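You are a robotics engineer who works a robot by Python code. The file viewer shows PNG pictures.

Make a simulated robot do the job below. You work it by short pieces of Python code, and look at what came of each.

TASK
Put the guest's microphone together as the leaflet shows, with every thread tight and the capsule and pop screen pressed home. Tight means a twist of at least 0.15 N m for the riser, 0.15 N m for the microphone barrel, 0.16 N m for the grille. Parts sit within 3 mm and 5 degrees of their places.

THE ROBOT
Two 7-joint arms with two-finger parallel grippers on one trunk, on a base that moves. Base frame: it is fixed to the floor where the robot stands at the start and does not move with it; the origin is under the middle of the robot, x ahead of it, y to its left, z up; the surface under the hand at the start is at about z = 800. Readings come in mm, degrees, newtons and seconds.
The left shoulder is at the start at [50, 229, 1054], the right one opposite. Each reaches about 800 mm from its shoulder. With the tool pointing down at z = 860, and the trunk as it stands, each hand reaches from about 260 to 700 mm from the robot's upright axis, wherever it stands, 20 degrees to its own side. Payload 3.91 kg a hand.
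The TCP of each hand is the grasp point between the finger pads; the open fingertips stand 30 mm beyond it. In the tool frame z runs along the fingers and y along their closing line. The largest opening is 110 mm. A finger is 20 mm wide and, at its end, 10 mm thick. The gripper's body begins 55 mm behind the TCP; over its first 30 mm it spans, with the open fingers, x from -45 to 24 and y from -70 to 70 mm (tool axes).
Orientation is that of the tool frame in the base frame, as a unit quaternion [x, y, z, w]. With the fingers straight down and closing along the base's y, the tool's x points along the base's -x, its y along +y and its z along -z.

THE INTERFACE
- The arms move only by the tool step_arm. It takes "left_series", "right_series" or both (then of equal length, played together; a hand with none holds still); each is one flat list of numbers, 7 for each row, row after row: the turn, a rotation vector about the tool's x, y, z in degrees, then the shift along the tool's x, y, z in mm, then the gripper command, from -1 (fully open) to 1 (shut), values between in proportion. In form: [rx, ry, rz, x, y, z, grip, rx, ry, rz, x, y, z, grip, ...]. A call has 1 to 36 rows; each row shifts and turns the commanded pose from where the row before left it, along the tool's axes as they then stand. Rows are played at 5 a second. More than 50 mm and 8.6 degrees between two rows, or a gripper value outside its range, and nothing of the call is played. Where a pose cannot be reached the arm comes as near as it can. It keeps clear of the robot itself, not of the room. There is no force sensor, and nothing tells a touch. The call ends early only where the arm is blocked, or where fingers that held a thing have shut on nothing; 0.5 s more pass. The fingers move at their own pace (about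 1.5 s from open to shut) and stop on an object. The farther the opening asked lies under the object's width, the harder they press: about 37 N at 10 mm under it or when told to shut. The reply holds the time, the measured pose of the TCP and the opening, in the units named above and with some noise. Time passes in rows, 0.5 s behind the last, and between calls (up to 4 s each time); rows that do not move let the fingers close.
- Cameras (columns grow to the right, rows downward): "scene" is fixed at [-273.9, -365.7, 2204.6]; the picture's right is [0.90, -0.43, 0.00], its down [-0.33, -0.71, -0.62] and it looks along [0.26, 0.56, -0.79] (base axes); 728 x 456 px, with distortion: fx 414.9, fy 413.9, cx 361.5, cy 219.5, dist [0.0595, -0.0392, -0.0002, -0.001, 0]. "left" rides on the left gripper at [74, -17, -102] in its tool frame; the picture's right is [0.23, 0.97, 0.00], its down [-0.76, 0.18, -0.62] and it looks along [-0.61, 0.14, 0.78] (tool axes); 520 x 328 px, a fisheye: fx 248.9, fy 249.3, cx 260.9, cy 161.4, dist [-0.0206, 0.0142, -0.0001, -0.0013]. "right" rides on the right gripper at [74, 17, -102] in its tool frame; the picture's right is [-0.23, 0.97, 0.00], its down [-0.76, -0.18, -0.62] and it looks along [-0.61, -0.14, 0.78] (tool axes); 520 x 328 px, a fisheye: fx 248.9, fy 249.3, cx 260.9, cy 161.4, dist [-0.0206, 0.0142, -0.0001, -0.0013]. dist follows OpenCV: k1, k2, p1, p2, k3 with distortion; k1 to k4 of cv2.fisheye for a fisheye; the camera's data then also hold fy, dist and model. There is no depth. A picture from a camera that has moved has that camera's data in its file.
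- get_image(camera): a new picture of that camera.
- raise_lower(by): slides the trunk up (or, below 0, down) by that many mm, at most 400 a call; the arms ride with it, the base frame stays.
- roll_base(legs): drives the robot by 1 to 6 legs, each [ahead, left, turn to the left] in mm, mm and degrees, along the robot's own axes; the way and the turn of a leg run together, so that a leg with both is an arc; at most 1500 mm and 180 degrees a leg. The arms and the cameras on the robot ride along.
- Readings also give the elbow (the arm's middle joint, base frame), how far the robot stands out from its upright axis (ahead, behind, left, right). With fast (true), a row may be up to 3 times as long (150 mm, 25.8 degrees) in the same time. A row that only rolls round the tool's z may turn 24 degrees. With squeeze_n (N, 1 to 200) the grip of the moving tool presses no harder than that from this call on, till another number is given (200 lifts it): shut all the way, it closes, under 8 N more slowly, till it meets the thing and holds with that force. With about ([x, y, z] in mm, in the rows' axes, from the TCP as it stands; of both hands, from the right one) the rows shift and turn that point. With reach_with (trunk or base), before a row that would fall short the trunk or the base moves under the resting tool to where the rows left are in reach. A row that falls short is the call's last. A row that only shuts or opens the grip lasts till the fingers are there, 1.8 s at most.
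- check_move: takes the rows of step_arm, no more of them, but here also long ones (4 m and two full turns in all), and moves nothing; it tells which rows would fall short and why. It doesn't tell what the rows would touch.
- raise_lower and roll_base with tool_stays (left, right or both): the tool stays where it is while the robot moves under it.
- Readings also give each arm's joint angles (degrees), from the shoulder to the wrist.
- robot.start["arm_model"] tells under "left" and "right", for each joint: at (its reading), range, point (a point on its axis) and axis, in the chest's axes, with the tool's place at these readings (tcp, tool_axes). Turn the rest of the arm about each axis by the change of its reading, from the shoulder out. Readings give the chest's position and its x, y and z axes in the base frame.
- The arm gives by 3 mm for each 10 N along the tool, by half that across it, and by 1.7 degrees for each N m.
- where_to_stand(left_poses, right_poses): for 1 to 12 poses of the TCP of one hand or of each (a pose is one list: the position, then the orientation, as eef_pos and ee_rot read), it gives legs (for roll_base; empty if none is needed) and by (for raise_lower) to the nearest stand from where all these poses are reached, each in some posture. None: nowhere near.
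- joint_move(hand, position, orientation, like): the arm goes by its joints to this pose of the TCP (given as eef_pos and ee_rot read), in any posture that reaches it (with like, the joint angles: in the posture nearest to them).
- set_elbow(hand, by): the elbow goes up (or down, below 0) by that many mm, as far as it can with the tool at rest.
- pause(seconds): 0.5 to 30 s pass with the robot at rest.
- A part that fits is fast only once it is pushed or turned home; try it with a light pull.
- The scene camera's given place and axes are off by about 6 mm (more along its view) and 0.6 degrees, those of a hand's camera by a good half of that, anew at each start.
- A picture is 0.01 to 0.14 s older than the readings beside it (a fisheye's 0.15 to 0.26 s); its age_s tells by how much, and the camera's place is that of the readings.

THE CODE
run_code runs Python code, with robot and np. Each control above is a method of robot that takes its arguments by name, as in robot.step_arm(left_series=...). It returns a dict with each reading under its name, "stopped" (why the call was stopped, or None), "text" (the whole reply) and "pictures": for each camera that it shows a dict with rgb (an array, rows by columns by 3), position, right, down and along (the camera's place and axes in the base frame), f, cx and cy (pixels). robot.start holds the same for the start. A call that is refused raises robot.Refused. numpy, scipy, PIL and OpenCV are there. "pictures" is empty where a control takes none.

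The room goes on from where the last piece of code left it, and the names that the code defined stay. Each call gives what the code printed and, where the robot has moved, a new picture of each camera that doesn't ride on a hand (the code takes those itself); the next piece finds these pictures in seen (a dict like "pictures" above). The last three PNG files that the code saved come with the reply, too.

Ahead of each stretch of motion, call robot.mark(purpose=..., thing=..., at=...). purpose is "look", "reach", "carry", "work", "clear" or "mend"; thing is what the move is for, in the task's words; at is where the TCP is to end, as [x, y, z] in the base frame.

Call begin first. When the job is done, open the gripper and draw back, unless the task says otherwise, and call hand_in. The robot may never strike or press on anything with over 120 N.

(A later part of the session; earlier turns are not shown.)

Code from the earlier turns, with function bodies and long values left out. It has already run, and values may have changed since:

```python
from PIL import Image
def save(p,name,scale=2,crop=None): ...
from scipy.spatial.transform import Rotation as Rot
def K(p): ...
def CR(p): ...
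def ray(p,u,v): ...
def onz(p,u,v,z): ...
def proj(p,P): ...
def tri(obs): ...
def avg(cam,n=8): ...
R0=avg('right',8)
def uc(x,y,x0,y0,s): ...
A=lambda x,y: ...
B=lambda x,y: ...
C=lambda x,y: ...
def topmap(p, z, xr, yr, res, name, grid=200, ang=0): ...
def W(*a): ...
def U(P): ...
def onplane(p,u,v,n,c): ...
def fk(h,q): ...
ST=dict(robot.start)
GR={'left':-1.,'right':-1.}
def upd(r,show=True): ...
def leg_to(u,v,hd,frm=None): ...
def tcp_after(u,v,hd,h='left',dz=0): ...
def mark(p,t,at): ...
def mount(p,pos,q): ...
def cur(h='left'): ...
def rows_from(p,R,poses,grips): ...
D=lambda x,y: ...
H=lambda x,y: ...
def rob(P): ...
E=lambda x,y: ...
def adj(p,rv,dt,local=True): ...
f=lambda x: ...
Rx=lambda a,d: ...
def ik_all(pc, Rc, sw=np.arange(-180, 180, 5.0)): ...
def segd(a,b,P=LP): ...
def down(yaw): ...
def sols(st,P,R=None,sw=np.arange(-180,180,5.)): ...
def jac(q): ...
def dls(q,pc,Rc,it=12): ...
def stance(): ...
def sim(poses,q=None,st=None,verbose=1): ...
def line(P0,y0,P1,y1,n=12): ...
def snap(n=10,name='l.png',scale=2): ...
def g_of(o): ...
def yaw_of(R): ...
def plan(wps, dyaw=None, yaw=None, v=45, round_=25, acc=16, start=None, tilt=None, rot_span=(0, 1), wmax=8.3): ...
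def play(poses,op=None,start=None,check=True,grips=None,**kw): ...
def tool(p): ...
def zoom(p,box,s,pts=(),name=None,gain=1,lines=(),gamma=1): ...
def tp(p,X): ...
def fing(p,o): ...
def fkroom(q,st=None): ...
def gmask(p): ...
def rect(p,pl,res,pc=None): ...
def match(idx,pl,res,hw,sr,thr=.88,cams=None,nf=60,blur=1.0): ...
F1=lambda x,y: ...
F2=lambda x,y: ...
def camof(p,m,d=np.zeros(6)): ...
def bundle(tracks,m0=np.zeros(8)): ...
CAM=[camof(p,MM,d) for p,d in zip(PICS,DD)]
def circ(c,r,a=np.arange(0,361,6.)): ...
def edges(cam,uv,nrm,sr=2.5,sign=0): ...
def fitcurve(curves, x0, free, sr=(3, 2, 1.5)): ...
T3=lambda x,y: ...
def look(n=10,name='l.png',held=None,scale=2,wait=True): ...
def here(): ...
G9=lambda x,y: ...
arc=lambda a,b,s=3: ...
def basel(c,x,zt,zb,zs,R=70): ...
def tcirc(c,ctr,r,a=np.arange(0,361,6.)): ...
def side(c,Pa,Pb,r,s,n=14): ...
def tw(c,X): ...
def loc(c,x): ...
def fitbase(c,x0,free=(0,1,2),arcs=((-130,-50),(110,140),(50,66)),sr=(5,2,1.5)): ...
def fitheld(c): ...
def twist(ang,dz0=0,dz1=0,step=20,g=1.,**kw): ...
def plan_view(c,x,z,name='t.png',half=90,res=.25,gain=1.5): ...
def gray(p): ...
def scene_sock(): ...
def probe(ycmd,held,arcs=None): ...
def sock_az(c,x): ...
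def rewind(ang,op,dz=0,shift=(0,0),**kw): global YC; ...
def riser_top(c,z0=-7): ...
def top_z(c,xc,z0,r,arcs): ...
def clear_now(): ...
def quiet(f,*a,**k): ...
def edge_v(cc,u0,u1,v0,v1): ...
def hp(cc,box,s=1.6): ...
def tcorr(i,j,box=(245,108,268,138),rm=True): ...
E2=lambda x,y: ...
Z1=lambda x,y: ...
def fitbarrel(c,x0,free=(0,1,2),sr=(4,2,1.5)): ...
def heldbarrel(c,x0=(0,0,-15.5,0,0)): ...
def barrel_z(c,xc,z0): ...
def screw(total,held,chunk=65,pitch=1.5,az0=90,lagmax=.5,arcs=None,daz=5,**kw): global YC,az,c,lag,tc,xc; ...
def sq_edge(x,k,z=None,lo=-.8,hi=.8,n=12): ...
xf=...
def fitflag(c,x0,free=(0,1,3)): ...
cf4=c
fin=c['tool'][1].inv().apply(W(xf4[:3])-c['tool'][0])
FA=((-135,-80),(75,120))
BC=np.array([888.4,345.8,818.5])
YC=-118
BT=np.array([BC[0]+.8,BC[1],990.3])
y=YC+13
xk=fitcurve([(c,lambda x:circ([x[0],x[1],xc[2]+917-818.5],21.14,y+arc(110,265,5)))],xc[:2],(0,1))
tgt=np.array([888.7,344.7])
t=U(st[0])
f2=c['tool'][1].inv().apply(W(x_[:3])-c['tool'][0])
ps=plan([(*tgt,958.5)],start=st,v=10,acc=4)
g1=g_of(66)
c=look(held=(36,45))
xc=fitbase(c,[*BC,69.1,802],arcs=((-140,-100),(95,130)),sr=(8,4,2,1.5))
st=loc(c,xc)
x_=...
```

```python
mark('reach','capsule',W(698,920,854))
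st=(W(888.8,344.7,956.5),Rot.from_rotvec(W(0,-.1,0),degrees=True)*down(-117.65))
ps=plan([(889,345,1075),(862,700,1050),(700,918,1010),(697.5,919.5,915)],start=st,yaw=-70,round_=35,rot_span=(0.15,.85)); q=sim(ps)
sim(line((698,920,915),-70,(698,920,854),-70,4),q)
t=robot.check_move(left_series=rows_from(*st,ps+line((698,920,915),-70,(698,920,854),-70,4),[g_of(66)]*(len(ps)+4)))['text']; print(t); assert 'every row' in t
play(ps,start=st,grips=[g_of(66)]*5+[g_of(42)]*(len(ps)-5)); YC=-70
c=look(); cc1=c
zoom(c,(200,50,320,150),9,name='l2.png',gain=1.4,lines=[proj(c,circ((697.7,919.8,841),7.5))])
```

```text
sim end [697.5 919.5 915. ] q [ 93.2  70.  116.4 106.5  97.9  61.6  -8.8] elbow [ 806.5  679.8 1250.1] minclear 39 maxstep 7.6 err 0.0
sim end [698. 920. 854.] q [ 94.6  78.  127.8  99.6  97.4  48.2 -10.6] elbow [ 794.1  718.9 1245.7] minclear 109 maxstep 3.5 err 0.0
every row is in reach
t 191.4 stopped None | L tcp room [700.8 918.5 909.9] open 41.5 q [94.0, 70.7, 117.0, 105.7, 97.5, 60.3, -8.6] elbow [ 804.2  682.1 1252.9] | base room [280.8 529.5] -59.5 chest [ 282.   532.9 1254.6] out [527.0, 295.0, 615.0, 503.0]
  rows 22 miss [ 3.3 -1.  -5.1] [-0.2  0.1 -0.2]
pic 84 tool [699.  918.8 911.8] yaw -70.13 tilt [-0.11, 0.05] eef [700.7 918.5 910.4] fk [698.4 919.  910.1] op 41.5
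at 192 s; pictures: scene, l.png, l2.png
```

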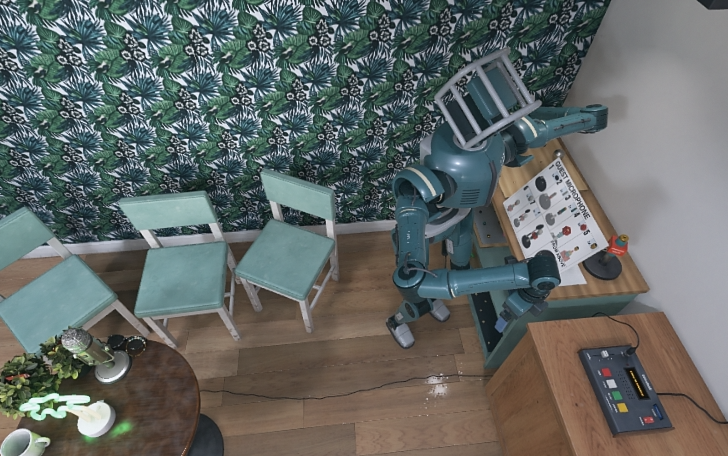

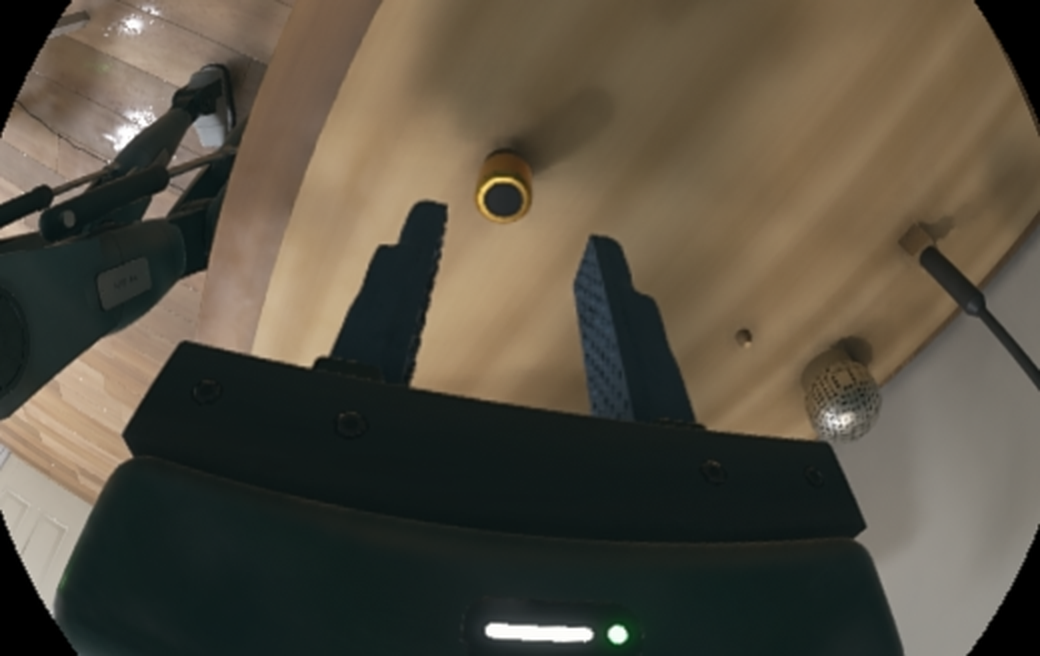

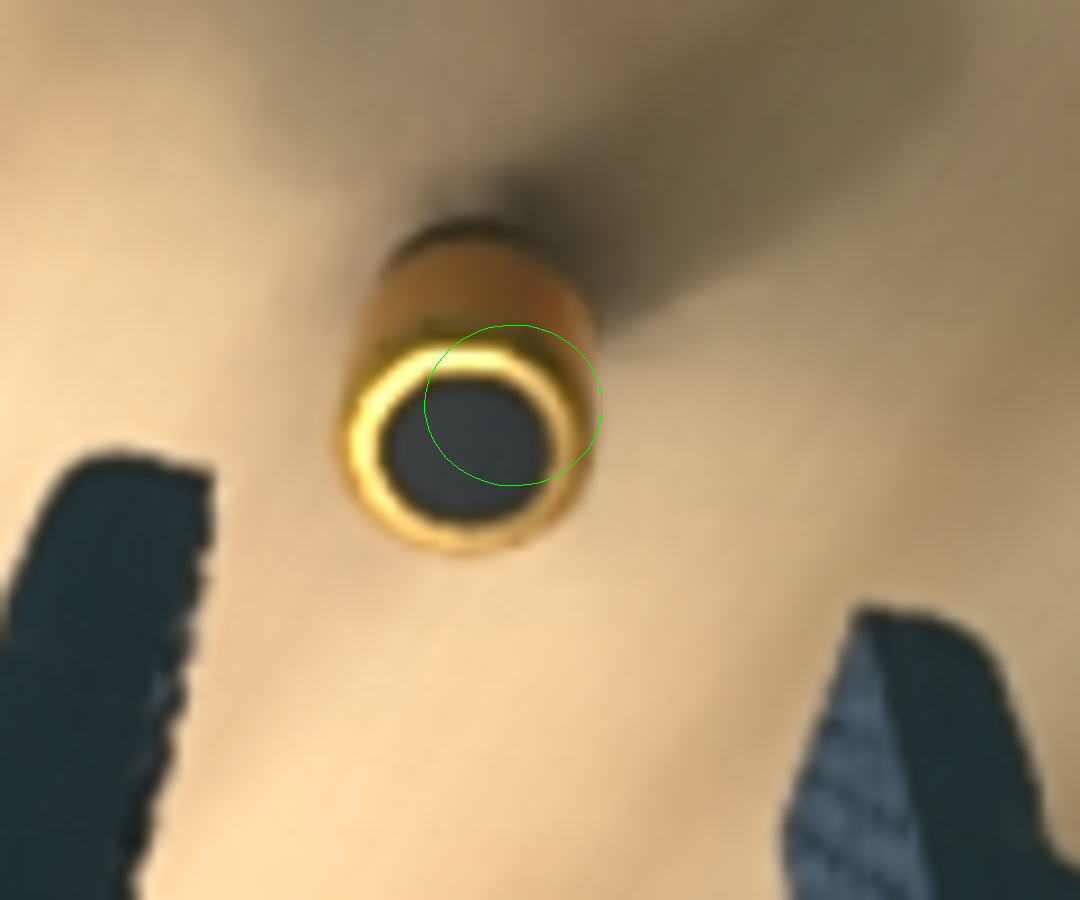

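```python
X,e=tri([(cc1,*uc(466,450,200,50,9)),(CAM[7],*uc(329,405,370,118,10)),(CAM[8],*uc(897-550,441,375,128,10)),(CAM[6],*T3(1127,362))]); print(U(X),e); xq=U(X)
x1=fitcurve([(cc1,lambda x:circ(x[:3],x[3]))],[*xq,7],(0,1,3))
ims=[]
for cc,bx in ((CAM[7],(370,118,425,178)),(CAM[8],(375,128,430,188))):
    x7_=fitcurve([(cc,lambda x:circ(x[:3],x[3]))],x1,(0,1),sr=(1.5,1.5))
    zb_=fitcurve([(cc,lambda x:circ([*x7_[:2],x[0]],x[1],arc(170,305,6)))],[822,10.5],(0,1))
    ims.append(zoom(cc,bx,10,gain=1.5,lines=[proj(cc,circ([*x7_[:2],z],r)) for z,r in((x1[2],x1[3]),(zb_[0],zb_[1]),(813,10))]))
ims.append(zoom(cc1,(225,62,280,122),10,gain=1.5,lines=[proj(cc1,circ([*x1[:2],z],r)) for z,r in((x1[2],x1[3]),(zb_[0],zb_[1]),(813,10))]))
Image.fromarray(np.hstack(ims)).save('l2.png')
st=(cc1['tool'][0],down(YC))
ps=plan([(x1[0],x1[1],885),(x1[0],x1[1],866)],start=st,v=18,acc=8,round_=6); play(ps,start=st)
c=look(); cc2=c
x2=fitcurve([(cc2,lambda x:circ(x[:3],x[3]))],x1,(0,1),sr=(4,2,1.5)); print(x2[:3]-U(c['tool'][0]))
zoom(c,(195,70,315,170),9,name='l.png',gain=1.4,lines=[proj(c,circ([*x2[:2],z],r)) for z,r in((x1[2],x1[3]),(zb_[0],zb_[1]),(813,10))])
```

```text
[695.5 916.2 846.3] [0.1, 0.5, 1.2, 1.5]
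fit [695.33, 916.31, 846.27, 7.37] n 61 med 0.1
fit [695.62, 914.71, 846.27, 7.37] n 35 med 0.25
fit [826.9, 11.09] n 23 med 0.22
fit [694.94, 916.97, 846.27, 7.37] n 39 med 0.57
fit [828.19, 14.66] n 17 med 0.24
t 193.3 stopped None | L tcp room [697.4 919.6 865.2] open 41.5 q [95.5, 76.4, 124.9, 101.3, 97.5, 50.4, -10.6] elbow [ 795.4  711.9 1247.7] | base room [280.7 529.5] -59.5 chest [ 282.   532.9 1254.6] out [527.0, 295.0, 613.0, 503.0]
  rows 5 miss [ 2.1  3.3 -0.8] [-0.2  0.1 -0.2]
pic 85 tool [697.3 918.2 866.8] yaw -70.15 tilt [-0.1, 0.06] eef [697.3 919.4 865.3] fk [696.9 918.3 865.2] op 41.5
fit [695.76, 916.7, 846.27, 7.37] n 56 med 0.3
[ -1.6  -1.5 -20.5]
at 194 s; pictures: scene, l2.png, l.png
```

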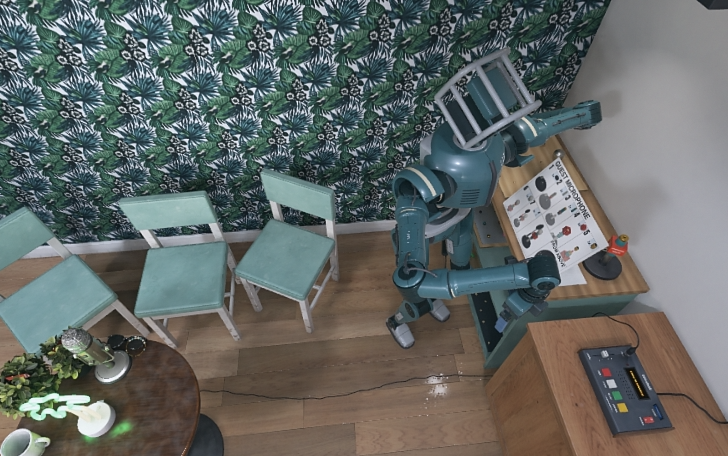

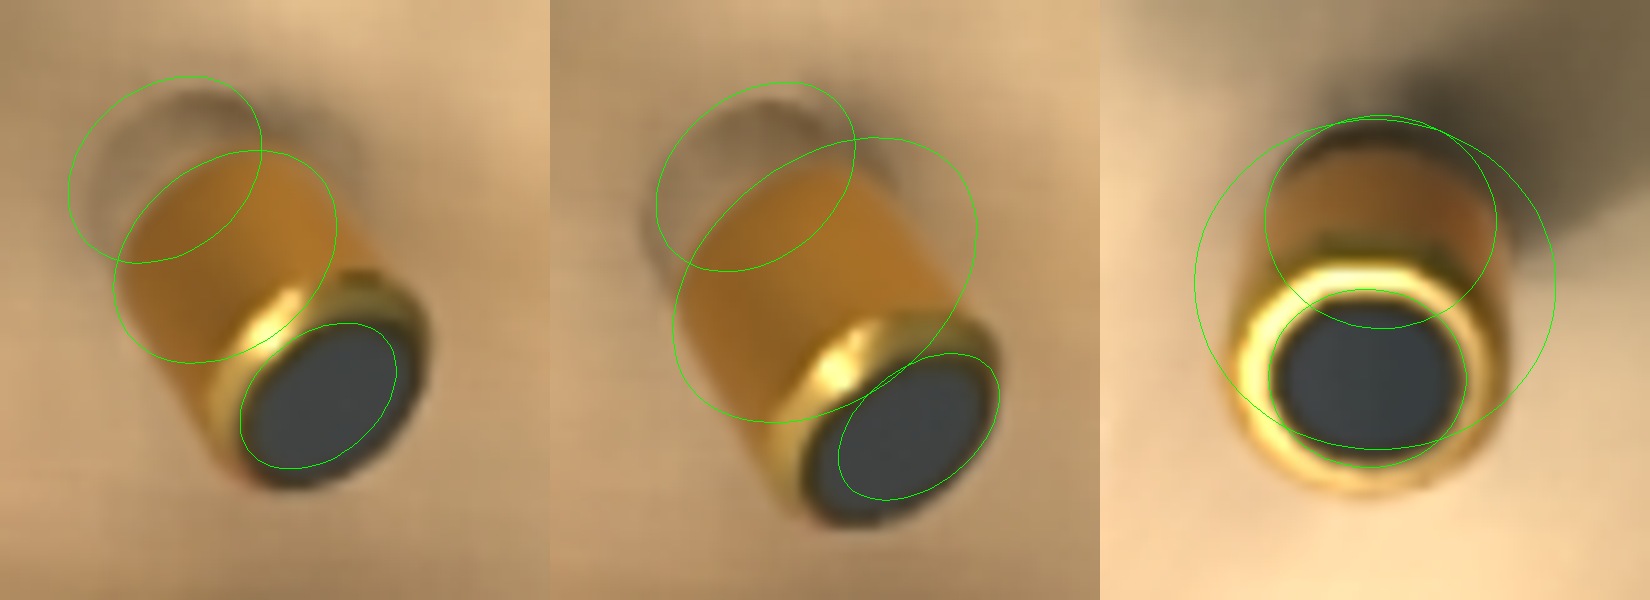

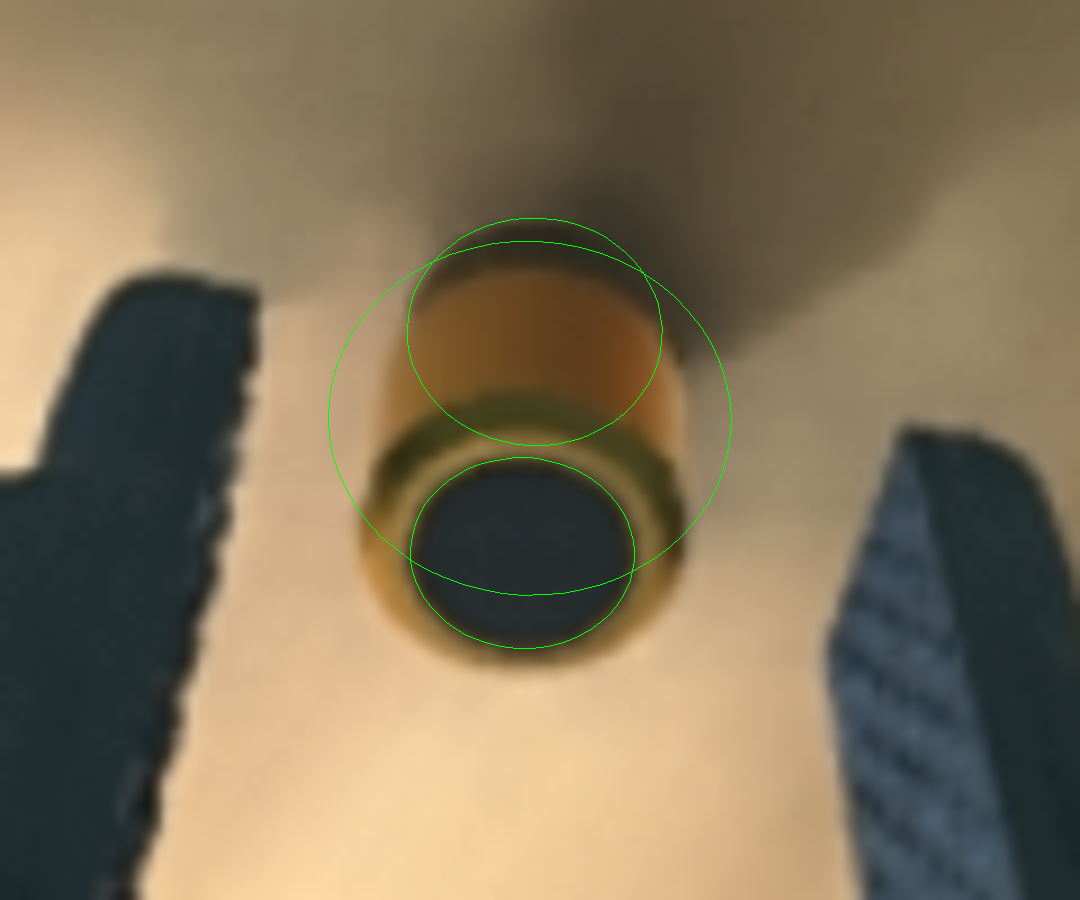

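```python
st=(cc2['tool'][0],down(YC))
ps=plan([(x2[0],x2[1],859)],start=st,v=5,acc=4)
play(ps+[ps[-1]],start=st,grips=[g_of(33)]*len(ps)+[1.],squeeze_n=25)
c=look(held=(12,45),wait=False); cc3=c
def heldcap(c,z0=12.7,free=(0,1,3,4)): return fitcurve([(c,lambda x:tcirc(c,x[:3],7.3)),(c,lambda x:tcirc(c,[x[3],x[4],x[2]+21],11,arc(-75,50,5)))],[0,0,z0,0,0],free)
h0=heldcap(c,U(c['tool'][0])[2]-846.3); assert 19<ST['left_opening']<24
mark('carry','capsule',W(BT[0],BT[1],1024))
st=(W(695.7,916.7,858.5),down(YC-.1))
ps=plan([(696,917,1020),(862,700,1085),(BT[0],BT[1],1095)],start=st,yaw=-40,round_=35,rot_span=(.25,.9)); sim(ps)
ps=[(W(695.7,916.7,862),down(YC-.1))]+ps
play(ps,start=st); YC=-40
c=look(held=(12,45)); cc4=c
h1=heldcap(c,h0[2])
xc=fitbase(c,[*BC,69.1,802],arcs=((-135,-60),(55,68),(110,140)),sr=(8,4,2,1.5)); print(sock_az(c,xc)); st=loc(c,xc)
zoom(c,(200,0,320,160),8,name='l2.png',gain=1.3,lines=[proj(c,circ([xc[0]+d,xc[1],xc[2]+z-BC[2]],r)) for z,r,d in((818.5,69.1,0),(990.3,13.5,.6))]+[proj(c,tcirc(c,h1[:3],7.3)),proj(c,tcirc(c,[h1[3],h1[4],h1[2]+21],11))])
```

```text
t 195.3 stopped None | L tcp room [694.8 915.4 857.4] open 20.6 q [96.0, 77.4, 126.1, 101.0, 98.0, 48.7, -11.6] elbow [ 796.4  715.1 1247. ] | base room [280.7 529.5] -59.5 chest [ 282.   532.9 1254.6] out [527.0, 295.0, 610.0, 503.0]
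  rows 4 miss [-0.9 -1.4 -1.6] [ 0.   0.  -0.1]
pic 86 tool [696.4 916.8 859.4] yaw -70.15 tilt [-0.1, -0.01] eef [694.8 915.4 857.4] fk [695.2 916.5 858. ] op 20.6
fit [0.4, -0.33, 13.11, 0.66, -0.22] n 84 med 0.29
sim end [ 889.2  345.8 1095. ] q [ 92.4 -17.9  87.7  88.4  87.8  93.1 129. ] elbow [ 591.4  308.  1268. ] minclear 53 maxstep 10.8 err 0.1
t 199.9 stopped None | L tcp room [ 886.9  344.5 1100.5] open 20.6 q [92.0, -18.3, 85.8, 88.8, 88.3, 95.0, 128.5] elbow [ 590.   306.6 1263.7] | base room [280.7 529.5] -59.5 chest [ 282.3  532.8 1251.7] out [527.0, 295.0, 487.0, 503.0]
  rows 21 miss [-2.3 -1.3  5.5] [-0.2  0.2 -0.3]
pic 87 tool [ 887.8  345.1 1099.8] yaw -40.28 tilt [-0.22, 0.08] eef [ 886.9  344.9 1100.5] fk [ 886.8  345.2 1100.4] op 20.6
fit [0.54, -0.28, 13.11, 0.47, -0.32] n 67 med 0.18
fit [888.21, 344.01, 818.48, 69.1, 802.0] n 41 med 0.13
(62.5, 60)
tool by base [ 888.   346.9 1099.9]
at 200 s; pictures: scene, l.png, l2.png
```

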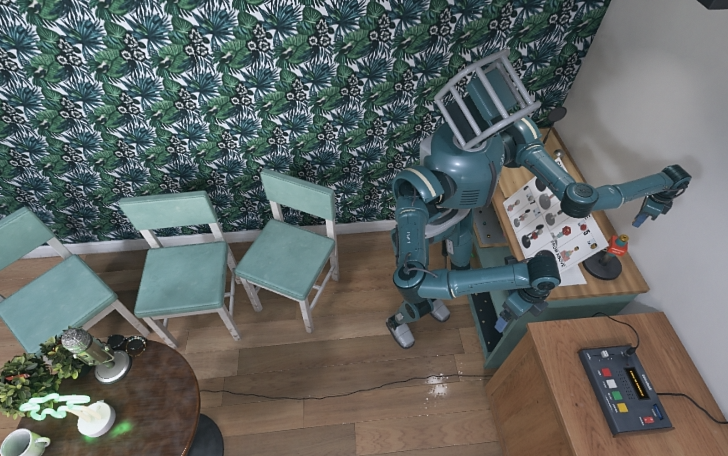

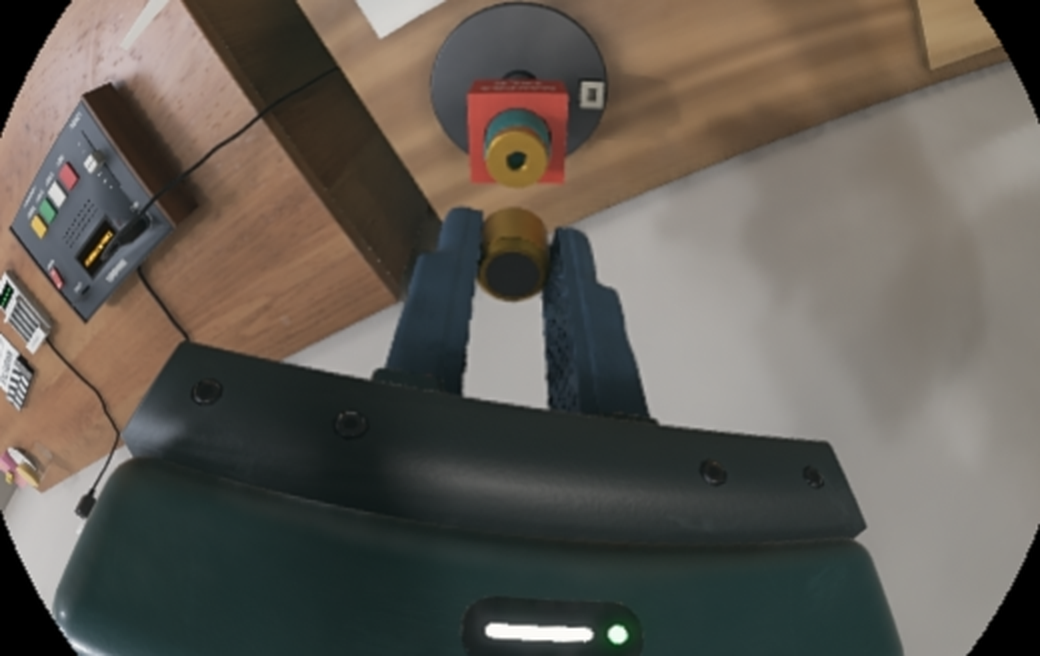

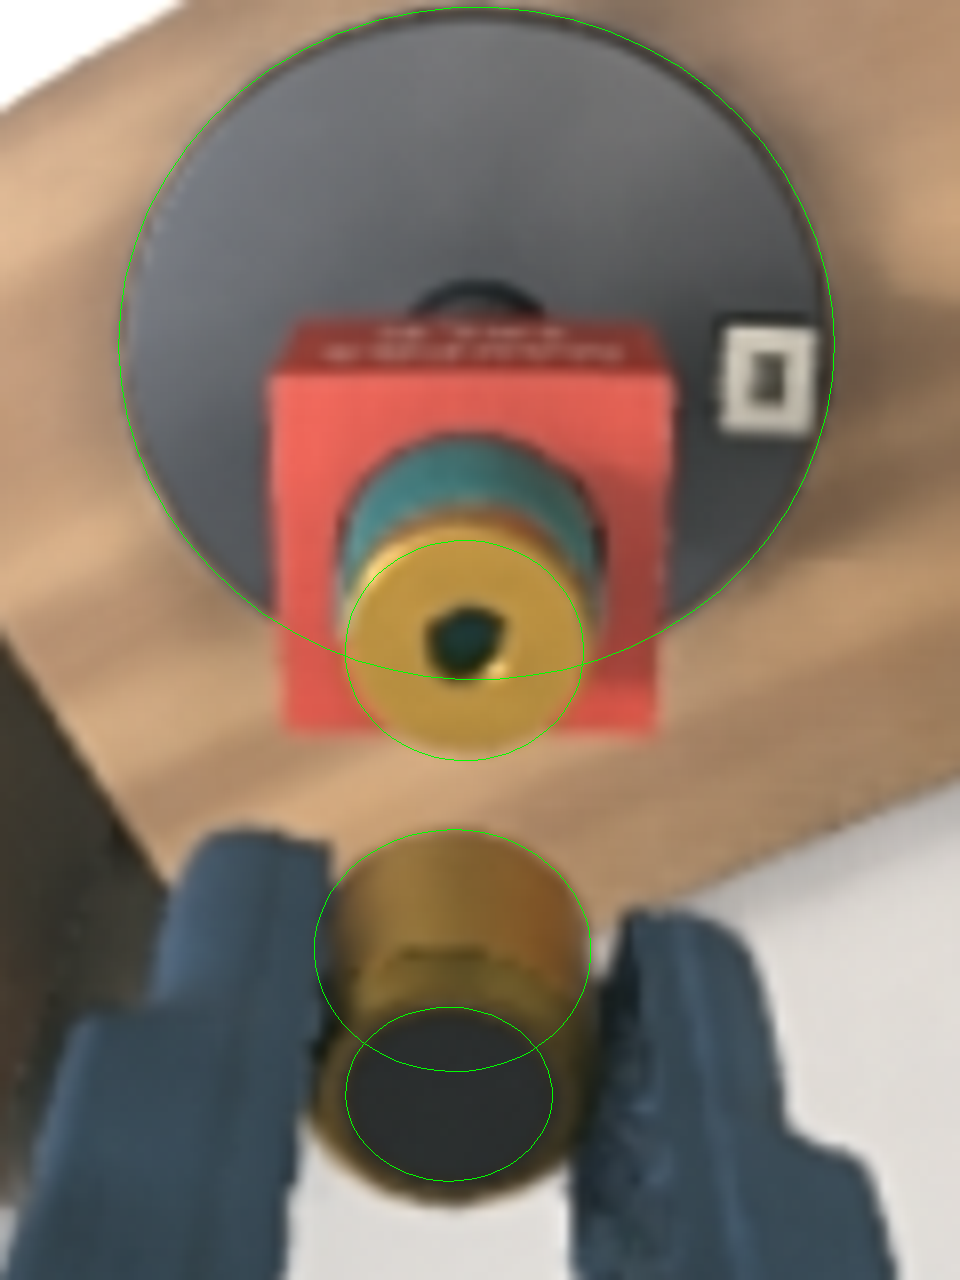

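```python
def reg(c,x):
    q=dict(c); d=W(BC-x[:3]); q['position']=c['position']+d; q['tool']=(c['tool'][0]+d,c['tool'][1]); return q
r4=reg(cc4,xc); rf=reg(cf4,fitbase(cf4,[*BC,69.1,802],arcs=((-130,-60),(60,110)),sr=(8,4,2,1.5)))
xt=fitcurve([(r4,lambda x:circ(x[:3],x[3],-27+arc(-100,100,5))),(r4,lambda x:circ(x[:3],x[4],-27+arc(70,290,15))),(rf,lambda x:circ(x[:3],x[4],-105+arc(70,290,15))),(rf,lambda x:circ(x[:3],x[3],-105+arc(70,110,5))),(rf,lambda x:circ(x[:3],x[3],-105+arc(-120,-85,5)))],[*BC[:2],989,13.6,4.6],range(5))
xfl=fitcurve([(r4,lambda x,k=k:sq_edge(x,k)) for k in (1,2,3)]+[(r4,lambda x:sq_edge(x,0,None,.55,.9,5)),(r4,lambda x:sq_edge(x,0,None,-.9,-.55,5))],[*BC[:2],956.4,-27.5,*xf[4:]],range(4))
BT=xt[:3].copy()
cin=np.array([.5,-.3,0]); tgt=BT[:2]-U(down(YC).apply(cin))[:2]; print('tgt',tgt)
st=r4['tool']
ps=plan([(*tgt,1060),(*tgt,1042)],start=st,yaw=YC,v=20,acc=8,round_=6); play(ps,start=st)
c=look(held=(12,45)); cc5=c
def locflag(c,top=True):
    y=yaw_of(c['tool'][1])+13
    cv_=[(c,lambda d,k=k:sq_edge(xfl+np.r_[d,0,0,0],k,None,lo,hi)) for k,lo,hi in ((1,.1,.9),(2,-.9,.9),(3,-.9,-.1))]
    d=fitcurve(cv_,[0,0,0],range(3),sr=(6,3,1.5)); t=U(c['tool'][0])-d; print('tool by flag',t); return d,t
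d,t=locflag(c)
xc=fitbase(c,[*BC,69.1,802],arcs=((-135,-70),(110,145)),sr=(8,4,2,1.5)); st=loc(c,xc)
zoom(c,(195,0,325,160),8,name='l2.png',gain=1.3,lines=[proj(c,circ(BT+d,r)) for r in xt[3:]]+[proj(c,sq_edge(xfl+np.r_[d,0,0,0],k,None,-1,1)) for k in range(4)])
```

```text
fit [888.76, 345.45, 817.88, 69.1, 802.0] n 41 med 0.1
fit [889.4, 345.5, 986.48, 13.84, 4.6] n 87 med 0.2
fit [889.22, 345.92, 952.24, -27.25, 25.19, 17.14] n 46 med 0.17
tgt [890.  345.4]
t 201.9 stopped None | L tcp room [ 889.7  343.7 1039.9] open 20.6 q [86.6, -17.9, 89.4, 88.4, 93.4, 89.6, 129.2] elbow [ 590.   308.9 1235.4] | base room [280.8 529.5] -59.5 chest [ 282.4  532.8 1251.7] out [527.0, 295.0, 490.0, 503.0]
  rows 5 miss [-0.3 -1.7 -2.1] [-0.5  0.1  0.2]
pic 88 tool [ 889.9  344.4 1040. ] yaw -39.82 tilt [-0.29, 0.05] eef [ 889.6  344.1 1039.8] fk [ 890.  345. 1040.] op 20.6
fit [-1.51, -2.51, 1.64] n 36 med 0.15
tool by flag [ 891.4  346.9 1038.4]
fit [887.15, 343.04, 817.79, 69.1, 802.0] n 31 med 0.11
tool by base [ 891.1  347.2 1040.7]
at 202 s; pictures: scene, l.png, l2.png
```

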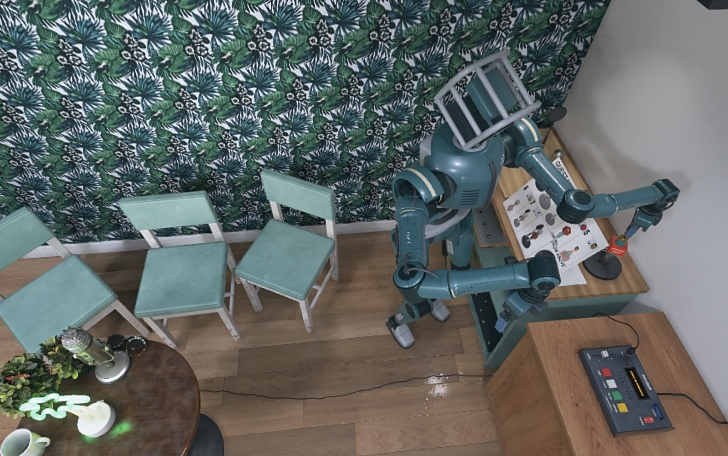

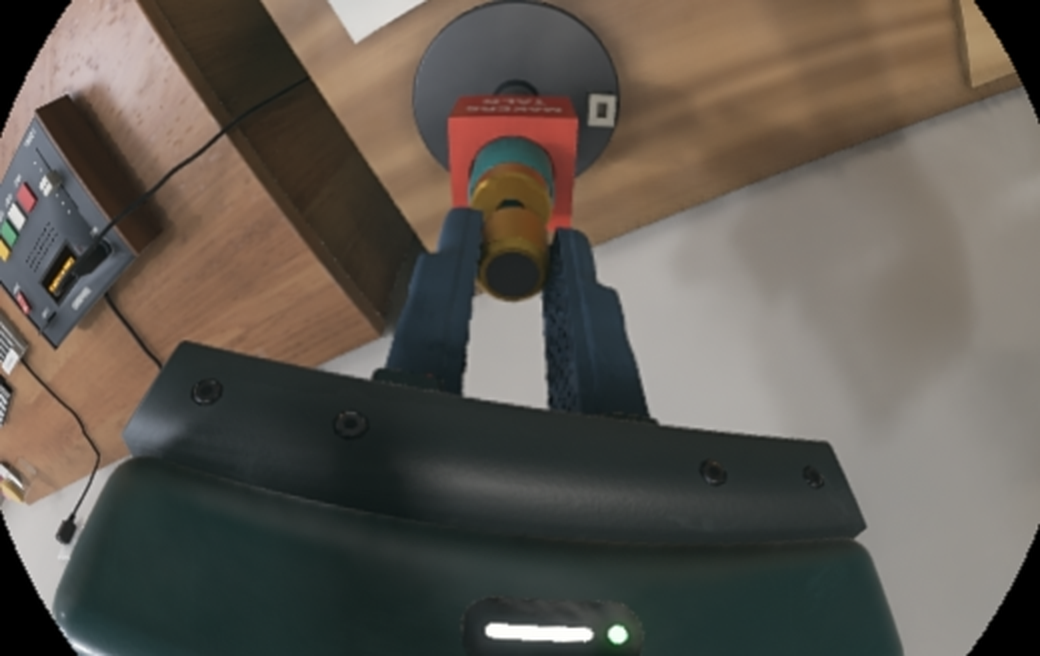

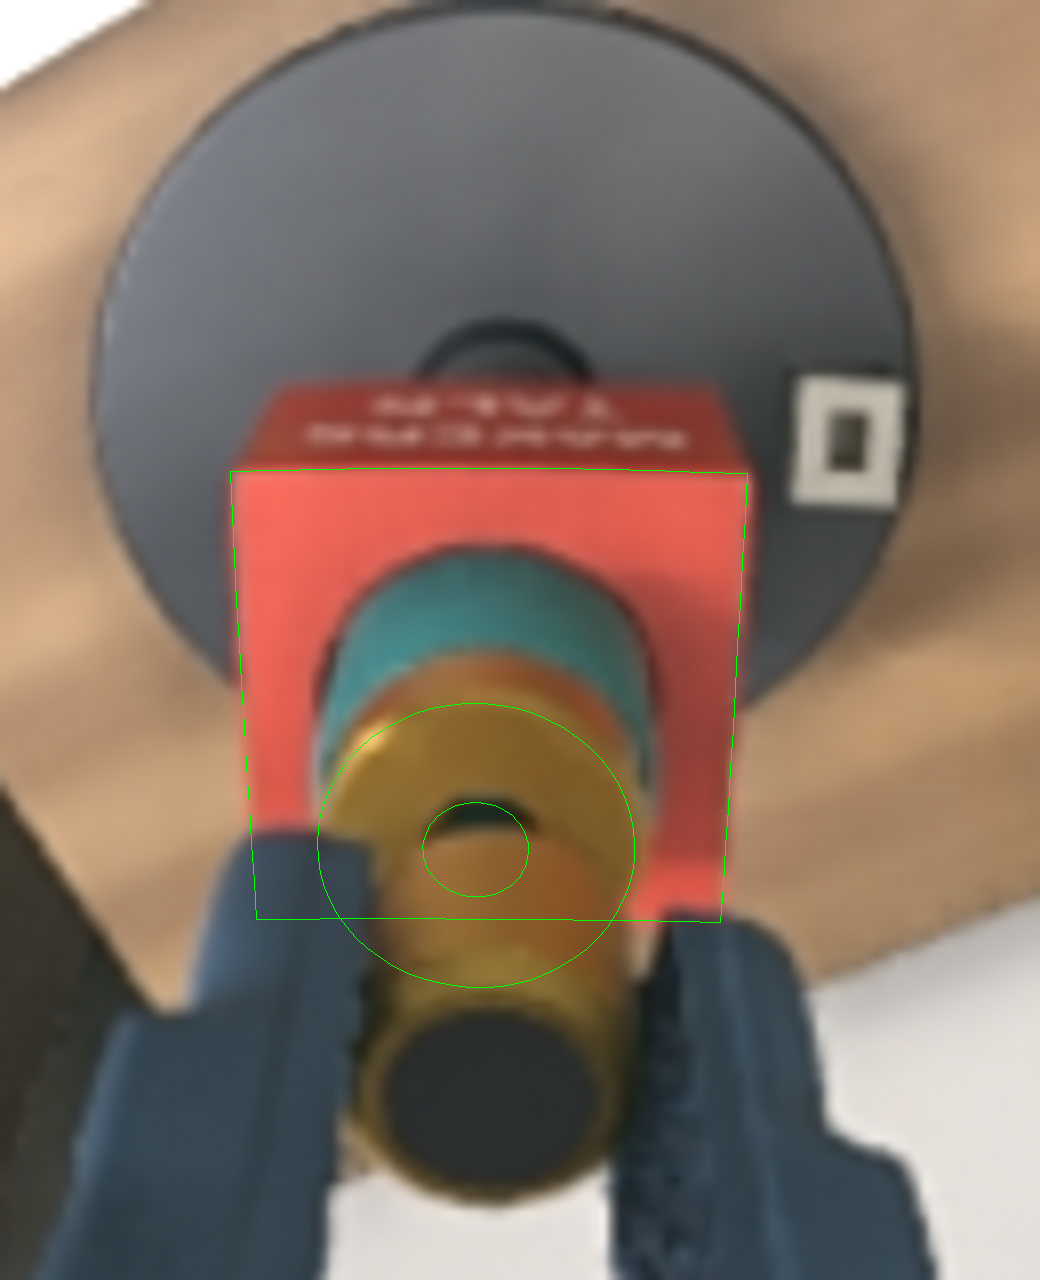

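```python
st=(W(891.3,347.0,1040.2),down(YC)); tgt=np.array([890.0,345.8])
ps=[(W(*tgt,z),down(YC)) for z in (1037.5,1035.5)]; play(ps,start=st,squeeze_n=200)
def both():
    global c,xc,d
    c=look(held=(12,45)); d,t=locflag(c); xc=fitbase(c,[*BC,69.1,802],arcs=((-135,-70),(110,145)),sr=(8,4,2,1.5)); t2=U(loc(c,xc)[0]); return t,t2
t,t2=both(); tm=(t+t2)/2; tm[2]=t2[2]
assert np.hypot(*(tm[:2]-tgt))<1.5
ps=[(W(*tgt,z),down(YC)) for z in (1034,1031.5,1029,1026.5)]; play(ps,start=(W(tm),down(YC)))
t,t2=both(); heldcap(c,h0[2])
zoom(c,(195,30,325,160),8,name='l2.png',gain=1.3)
```

```text
t 203.0 stopped None | L tcp room [ 886.9  344.  1035.2] open 20.3 q [86.1, -18.3, 89.5, 88.3, 93.4, 89.2, 129.7] elbow [ 591.7  306.  1231.6] | base room [280.7 529.5] -59.5 chest [ 282.5  532.9 1251.7] out [527.0, 295.0, 487.0, 503.0]
  rows 2 miss [-3.1 -1.8 -0.3] [0.3 0.2 0.3]
pic 89 tool [ 887.8  343.  1035.3] yaw -39.86 tilt [0.22, 0.04] eef [ 887.1  343.9 1035.4] fk [ 888.1  343.9 1035.7] op 20.3
fit [-1.76, -1.94, 1.41] n 35 med 0.11
tool by flag [ 889.6  344.9 1033.9]
fit [886.93, 343.43, 817.07, 69.1, 802.0] n 32 med 0.05
tool by base [ 889.3  345.4 1036.7]
t 204.7 stopped None | L tcp room [ 886.2  344.2 1025.6] open 20.3 q [85.1, -18.2, 90.1, 88.0, 94.3, 88.2, 129.8] elbow [ 588.   304.7 1225.8] | base room [280.8 529.5] -59.5 chest [ 282.4  532.9 1251.7] out [527.0, 295.0, 487.0, 503.0]
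  rows 4 miss [-3.8 -1.6 -0.9] [0.4 0.1 0.3]
pic 90 tool [ 888.6  344.  1025.3] yaw -39.81 tilt [0.25, 0.04] eef [ 886.2  344.3 1025.2] fk [ 888.4  344.3 1025. ] op 20.3
fit [-1.33, -1.61, 2.48] n 34 med 0.2
tool by flag [ 889.9  345.6 1022.8]
fit [887.4, 343.98, 818.26, 69.1, 802.0] n 32 med 0.11
tool by base [ 889.6  345.8 1025.5]
fit [0.53, -0.3, 13.11, 0.54, -0.25] n 68 med 0.17
at 205 s; pictures: scene, l.png, l2.png
```

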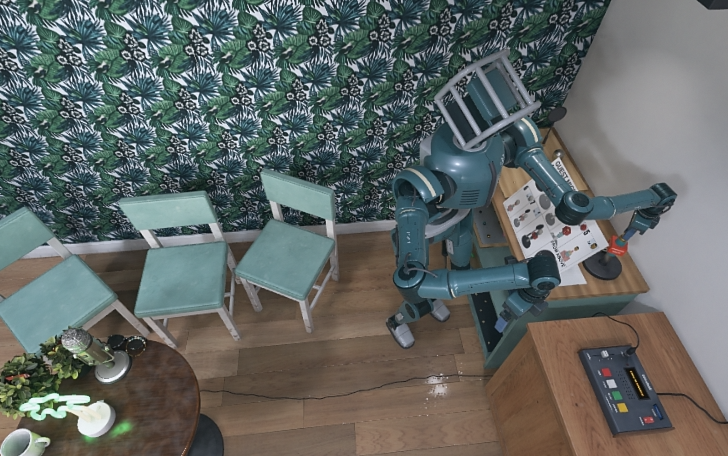

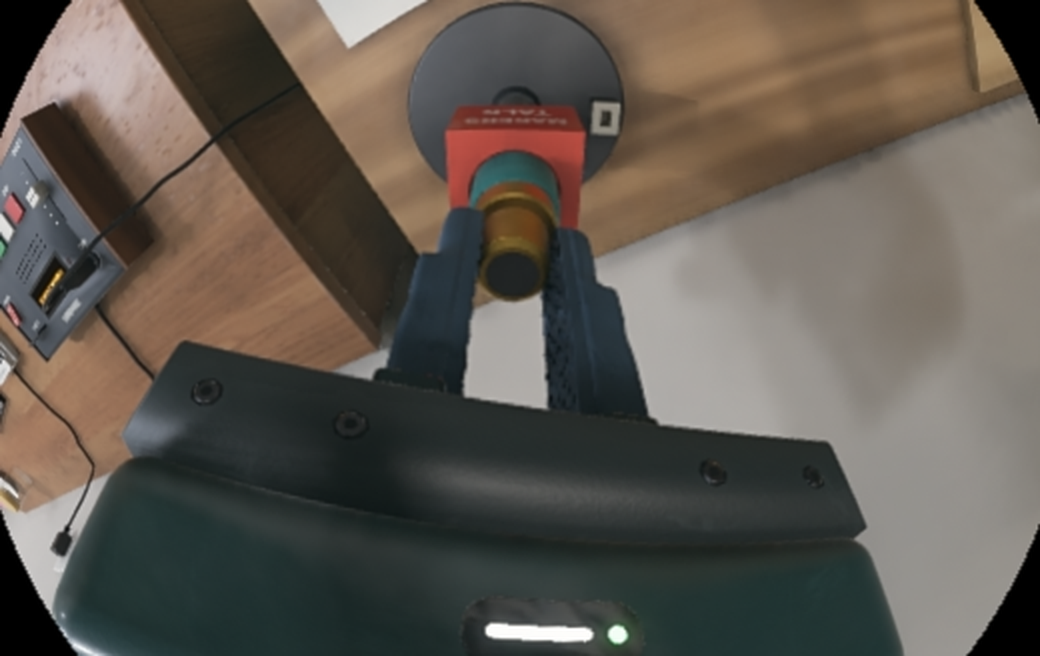

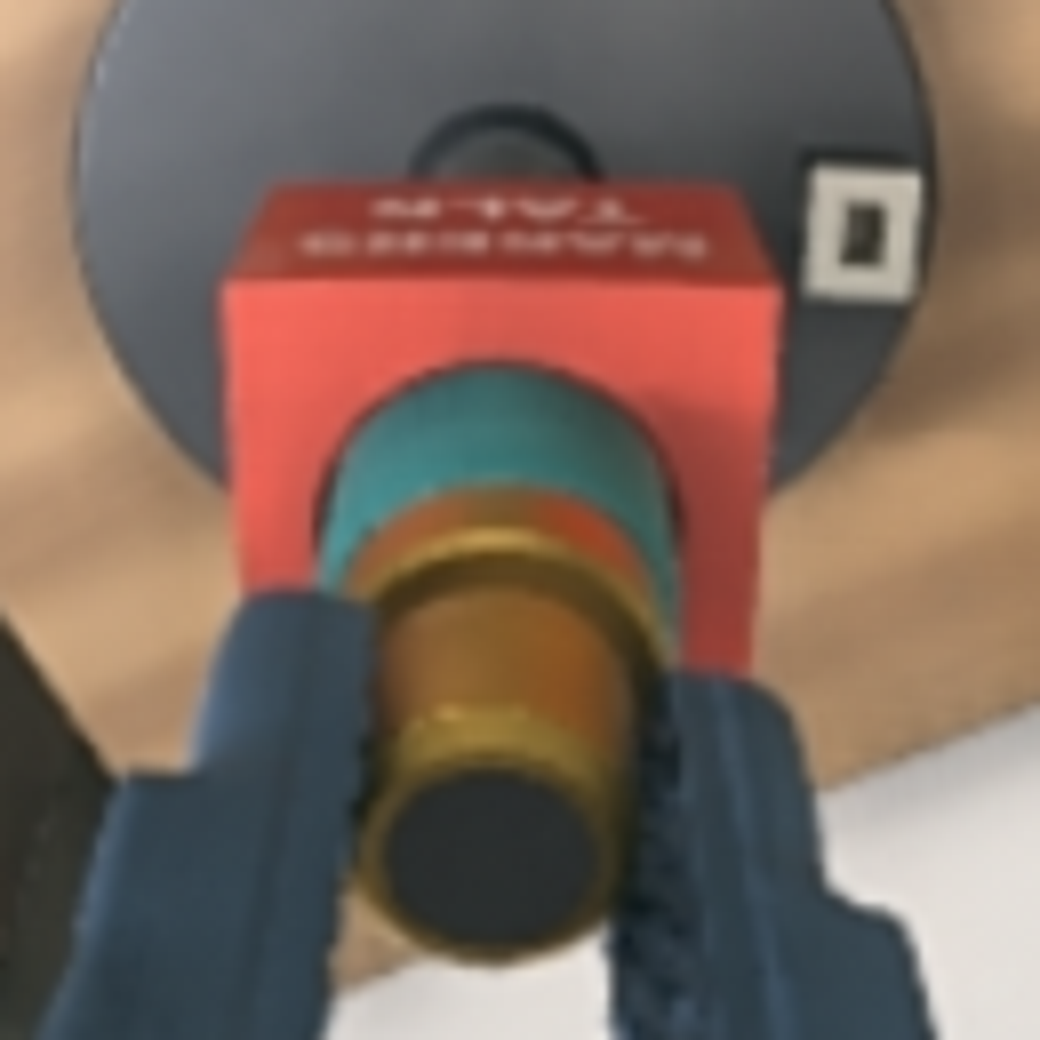

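```python
mark('work','capsule',W(890,345.8,1022))
def push(dzs,g=1.,**kw): return upd(robot.step_arm(left_series=[float(x) for dz in dzs for x in (0,0,0,0,0,dz,g)],**kw))
cp0=c
push([2.5,2.5,2,2,1.5])
t,t2=both(); heldcap(c,h0[2]); cp1=c
Image.fromarray(np.hstack([zoom(q,(215,50,300,160),8,gain=1.4) for q in (cp0,cp1)])).save('l2.png')
```

```text
t 206.5 stopped None | L tcp room [ 888.1  344.9 1022.7] open 20.3 q [84.8, -18.0, 90.4, 88.0, 95.0, 87.7, 129.5] elbow [ 592.4  309.2 1224.8] | base room [280.7 529.5] -59.5 chest [ 281.   532.5 1252.3] out [526.0, 295.0, 487.0, 504.0]
pic 91 tool [ 887.9  343.8 1023.1] yaw -39.82 tilt [-0.06, -0.28] eef [ 888.   345.  1022.6] fk [ 888.3  344.2 1021.5] op 20.3
fit [-1.84, -2.25, 2.41] n 34 med 0.12
tool by flag [ 889.7  346.1 1020.7]
fit [886.93, 343.43, 817.78, 69.1, 802.0] n 33 med 0.08
tool by base [ 889.3  346.2 1023.8]
fit [0.51, -0.22, 13.11, 0.59, -0.29] n 63 med 0.19
at 207 s; pictures: scene, l.png, l2.png
```

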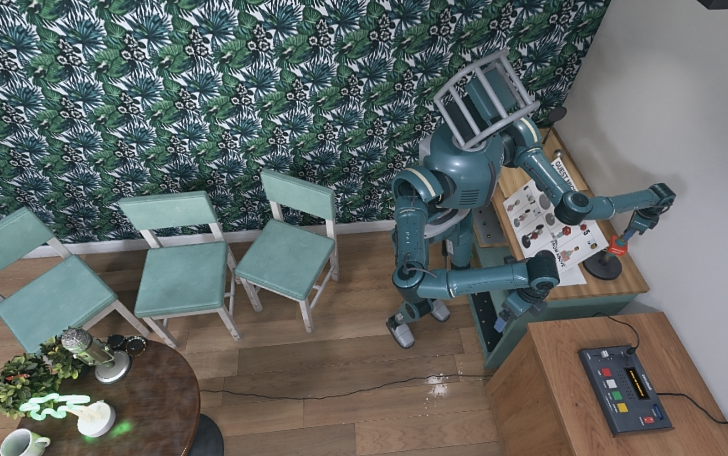

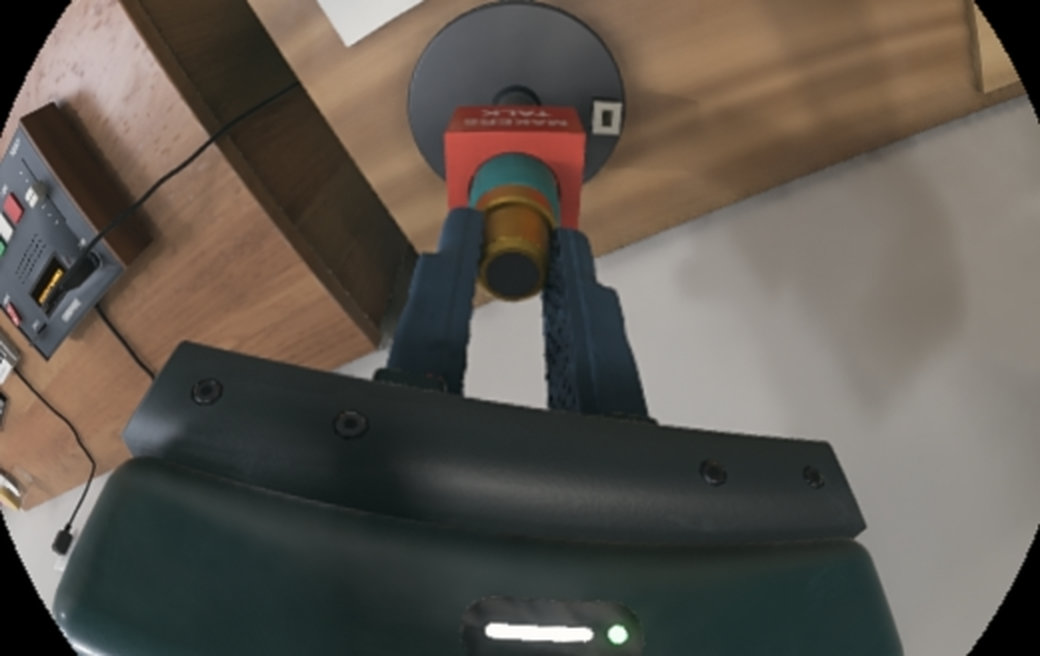

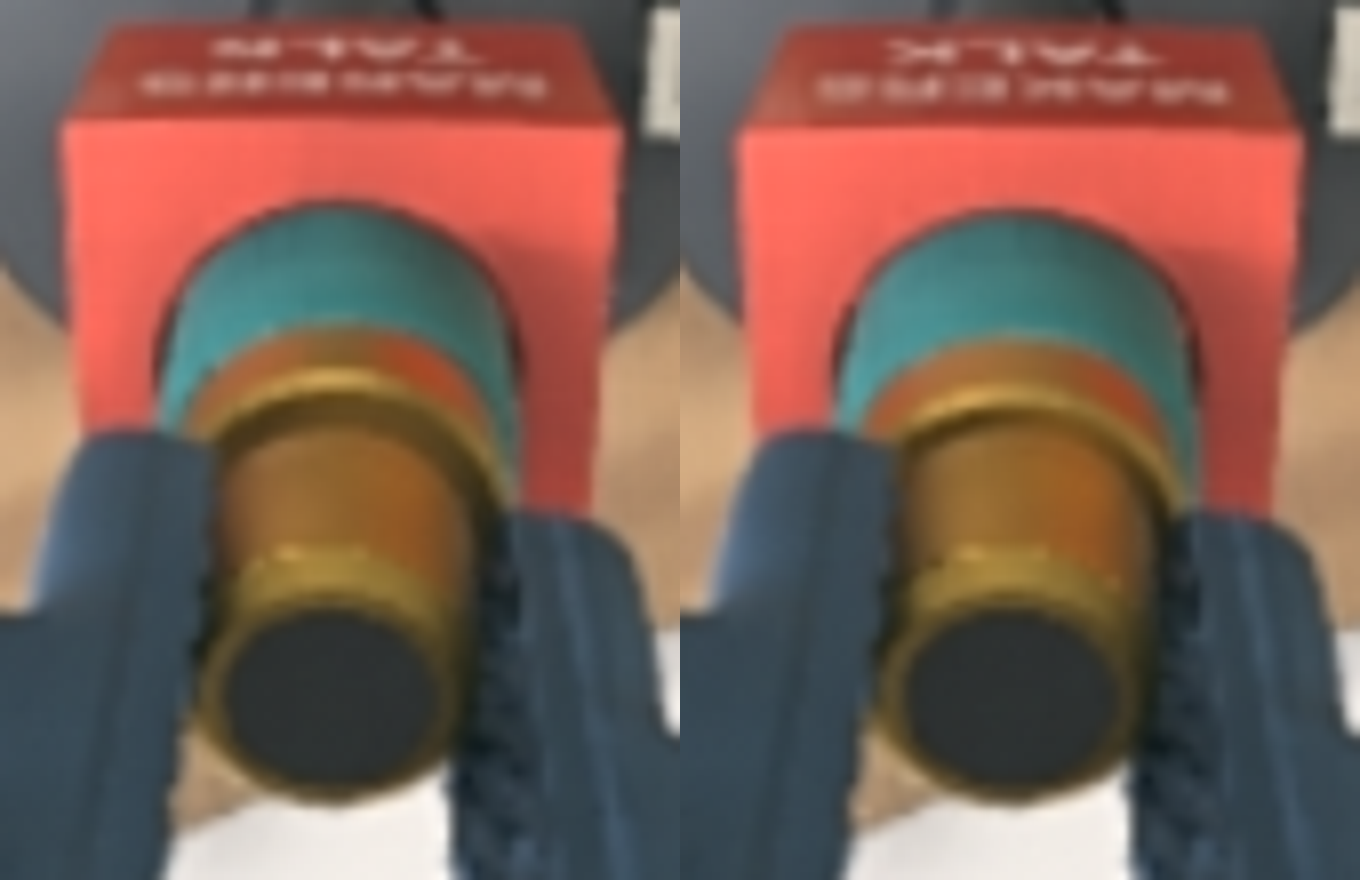

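```python
push([-4,-4.3])
push([0,-1.5,-2,-1.5],squeeze_n=3)
t,t2=both(); cp2=c
x_=fitcurve([(c,lambda x:tcirc(c,x[:3],7.3))],[.5,-.3,13.1+t2[2]-1023.8],(1,2),sr=(6,3,1.5))
Image.fromarray(np.hstack([zoom(q,(215,50,300,160),8,gain=1.4) for q in (cp1,cp2)])).save('l2.png')
```

```text
t 207.6 stopped None | L tcp room [ 888.5  344.9 1022.7] open 20.3 q [84.9, -18.0, 90.4, 88.0, 94.7, 88.0, 129.6] elbow [ 591.5  308.6 1224.6] | base room [280.7 529.5] -59.5 chest [ 282.4  534.1 1252.1] out [527.0, 295.0, 488.0, 503.0]
t 208.8 stopped None | L tcp room [ 889.3  344.5 1026.2] open 21.7 q [85.3, -18.3, 90.0, 88.4, 94.4, 88.2, 129.5] elbow [ 588.9  307.  1228.8] | base room [280.8 529.5] -59.5 chest [ 282.9  534.  1252.4] out [527.0, 295.0, 487.0, 502.0]
pic 92 tool [ 891.2  343.8 1027.9] yaw -39.85 tilt [0.02, -0.2] eef [ 889.3  344.6 1026.5] fk [ 889.2  345.3 1027.8] op 21.7
fit [0.76, -1.74, 3.6] n 36 med 0.11
tool by flag [ 890.4  345.5 1024.3]
fit [889.76, 343.43, 819.04, 69.1, 802.0] n 30 med 0.11
tool by base [ 889.8  346.1 1027.4]
fit [0.5, -0.1, 15.28] n 32 med 0.31
at 209 s; pictures: scene, l.png, l2.png
```

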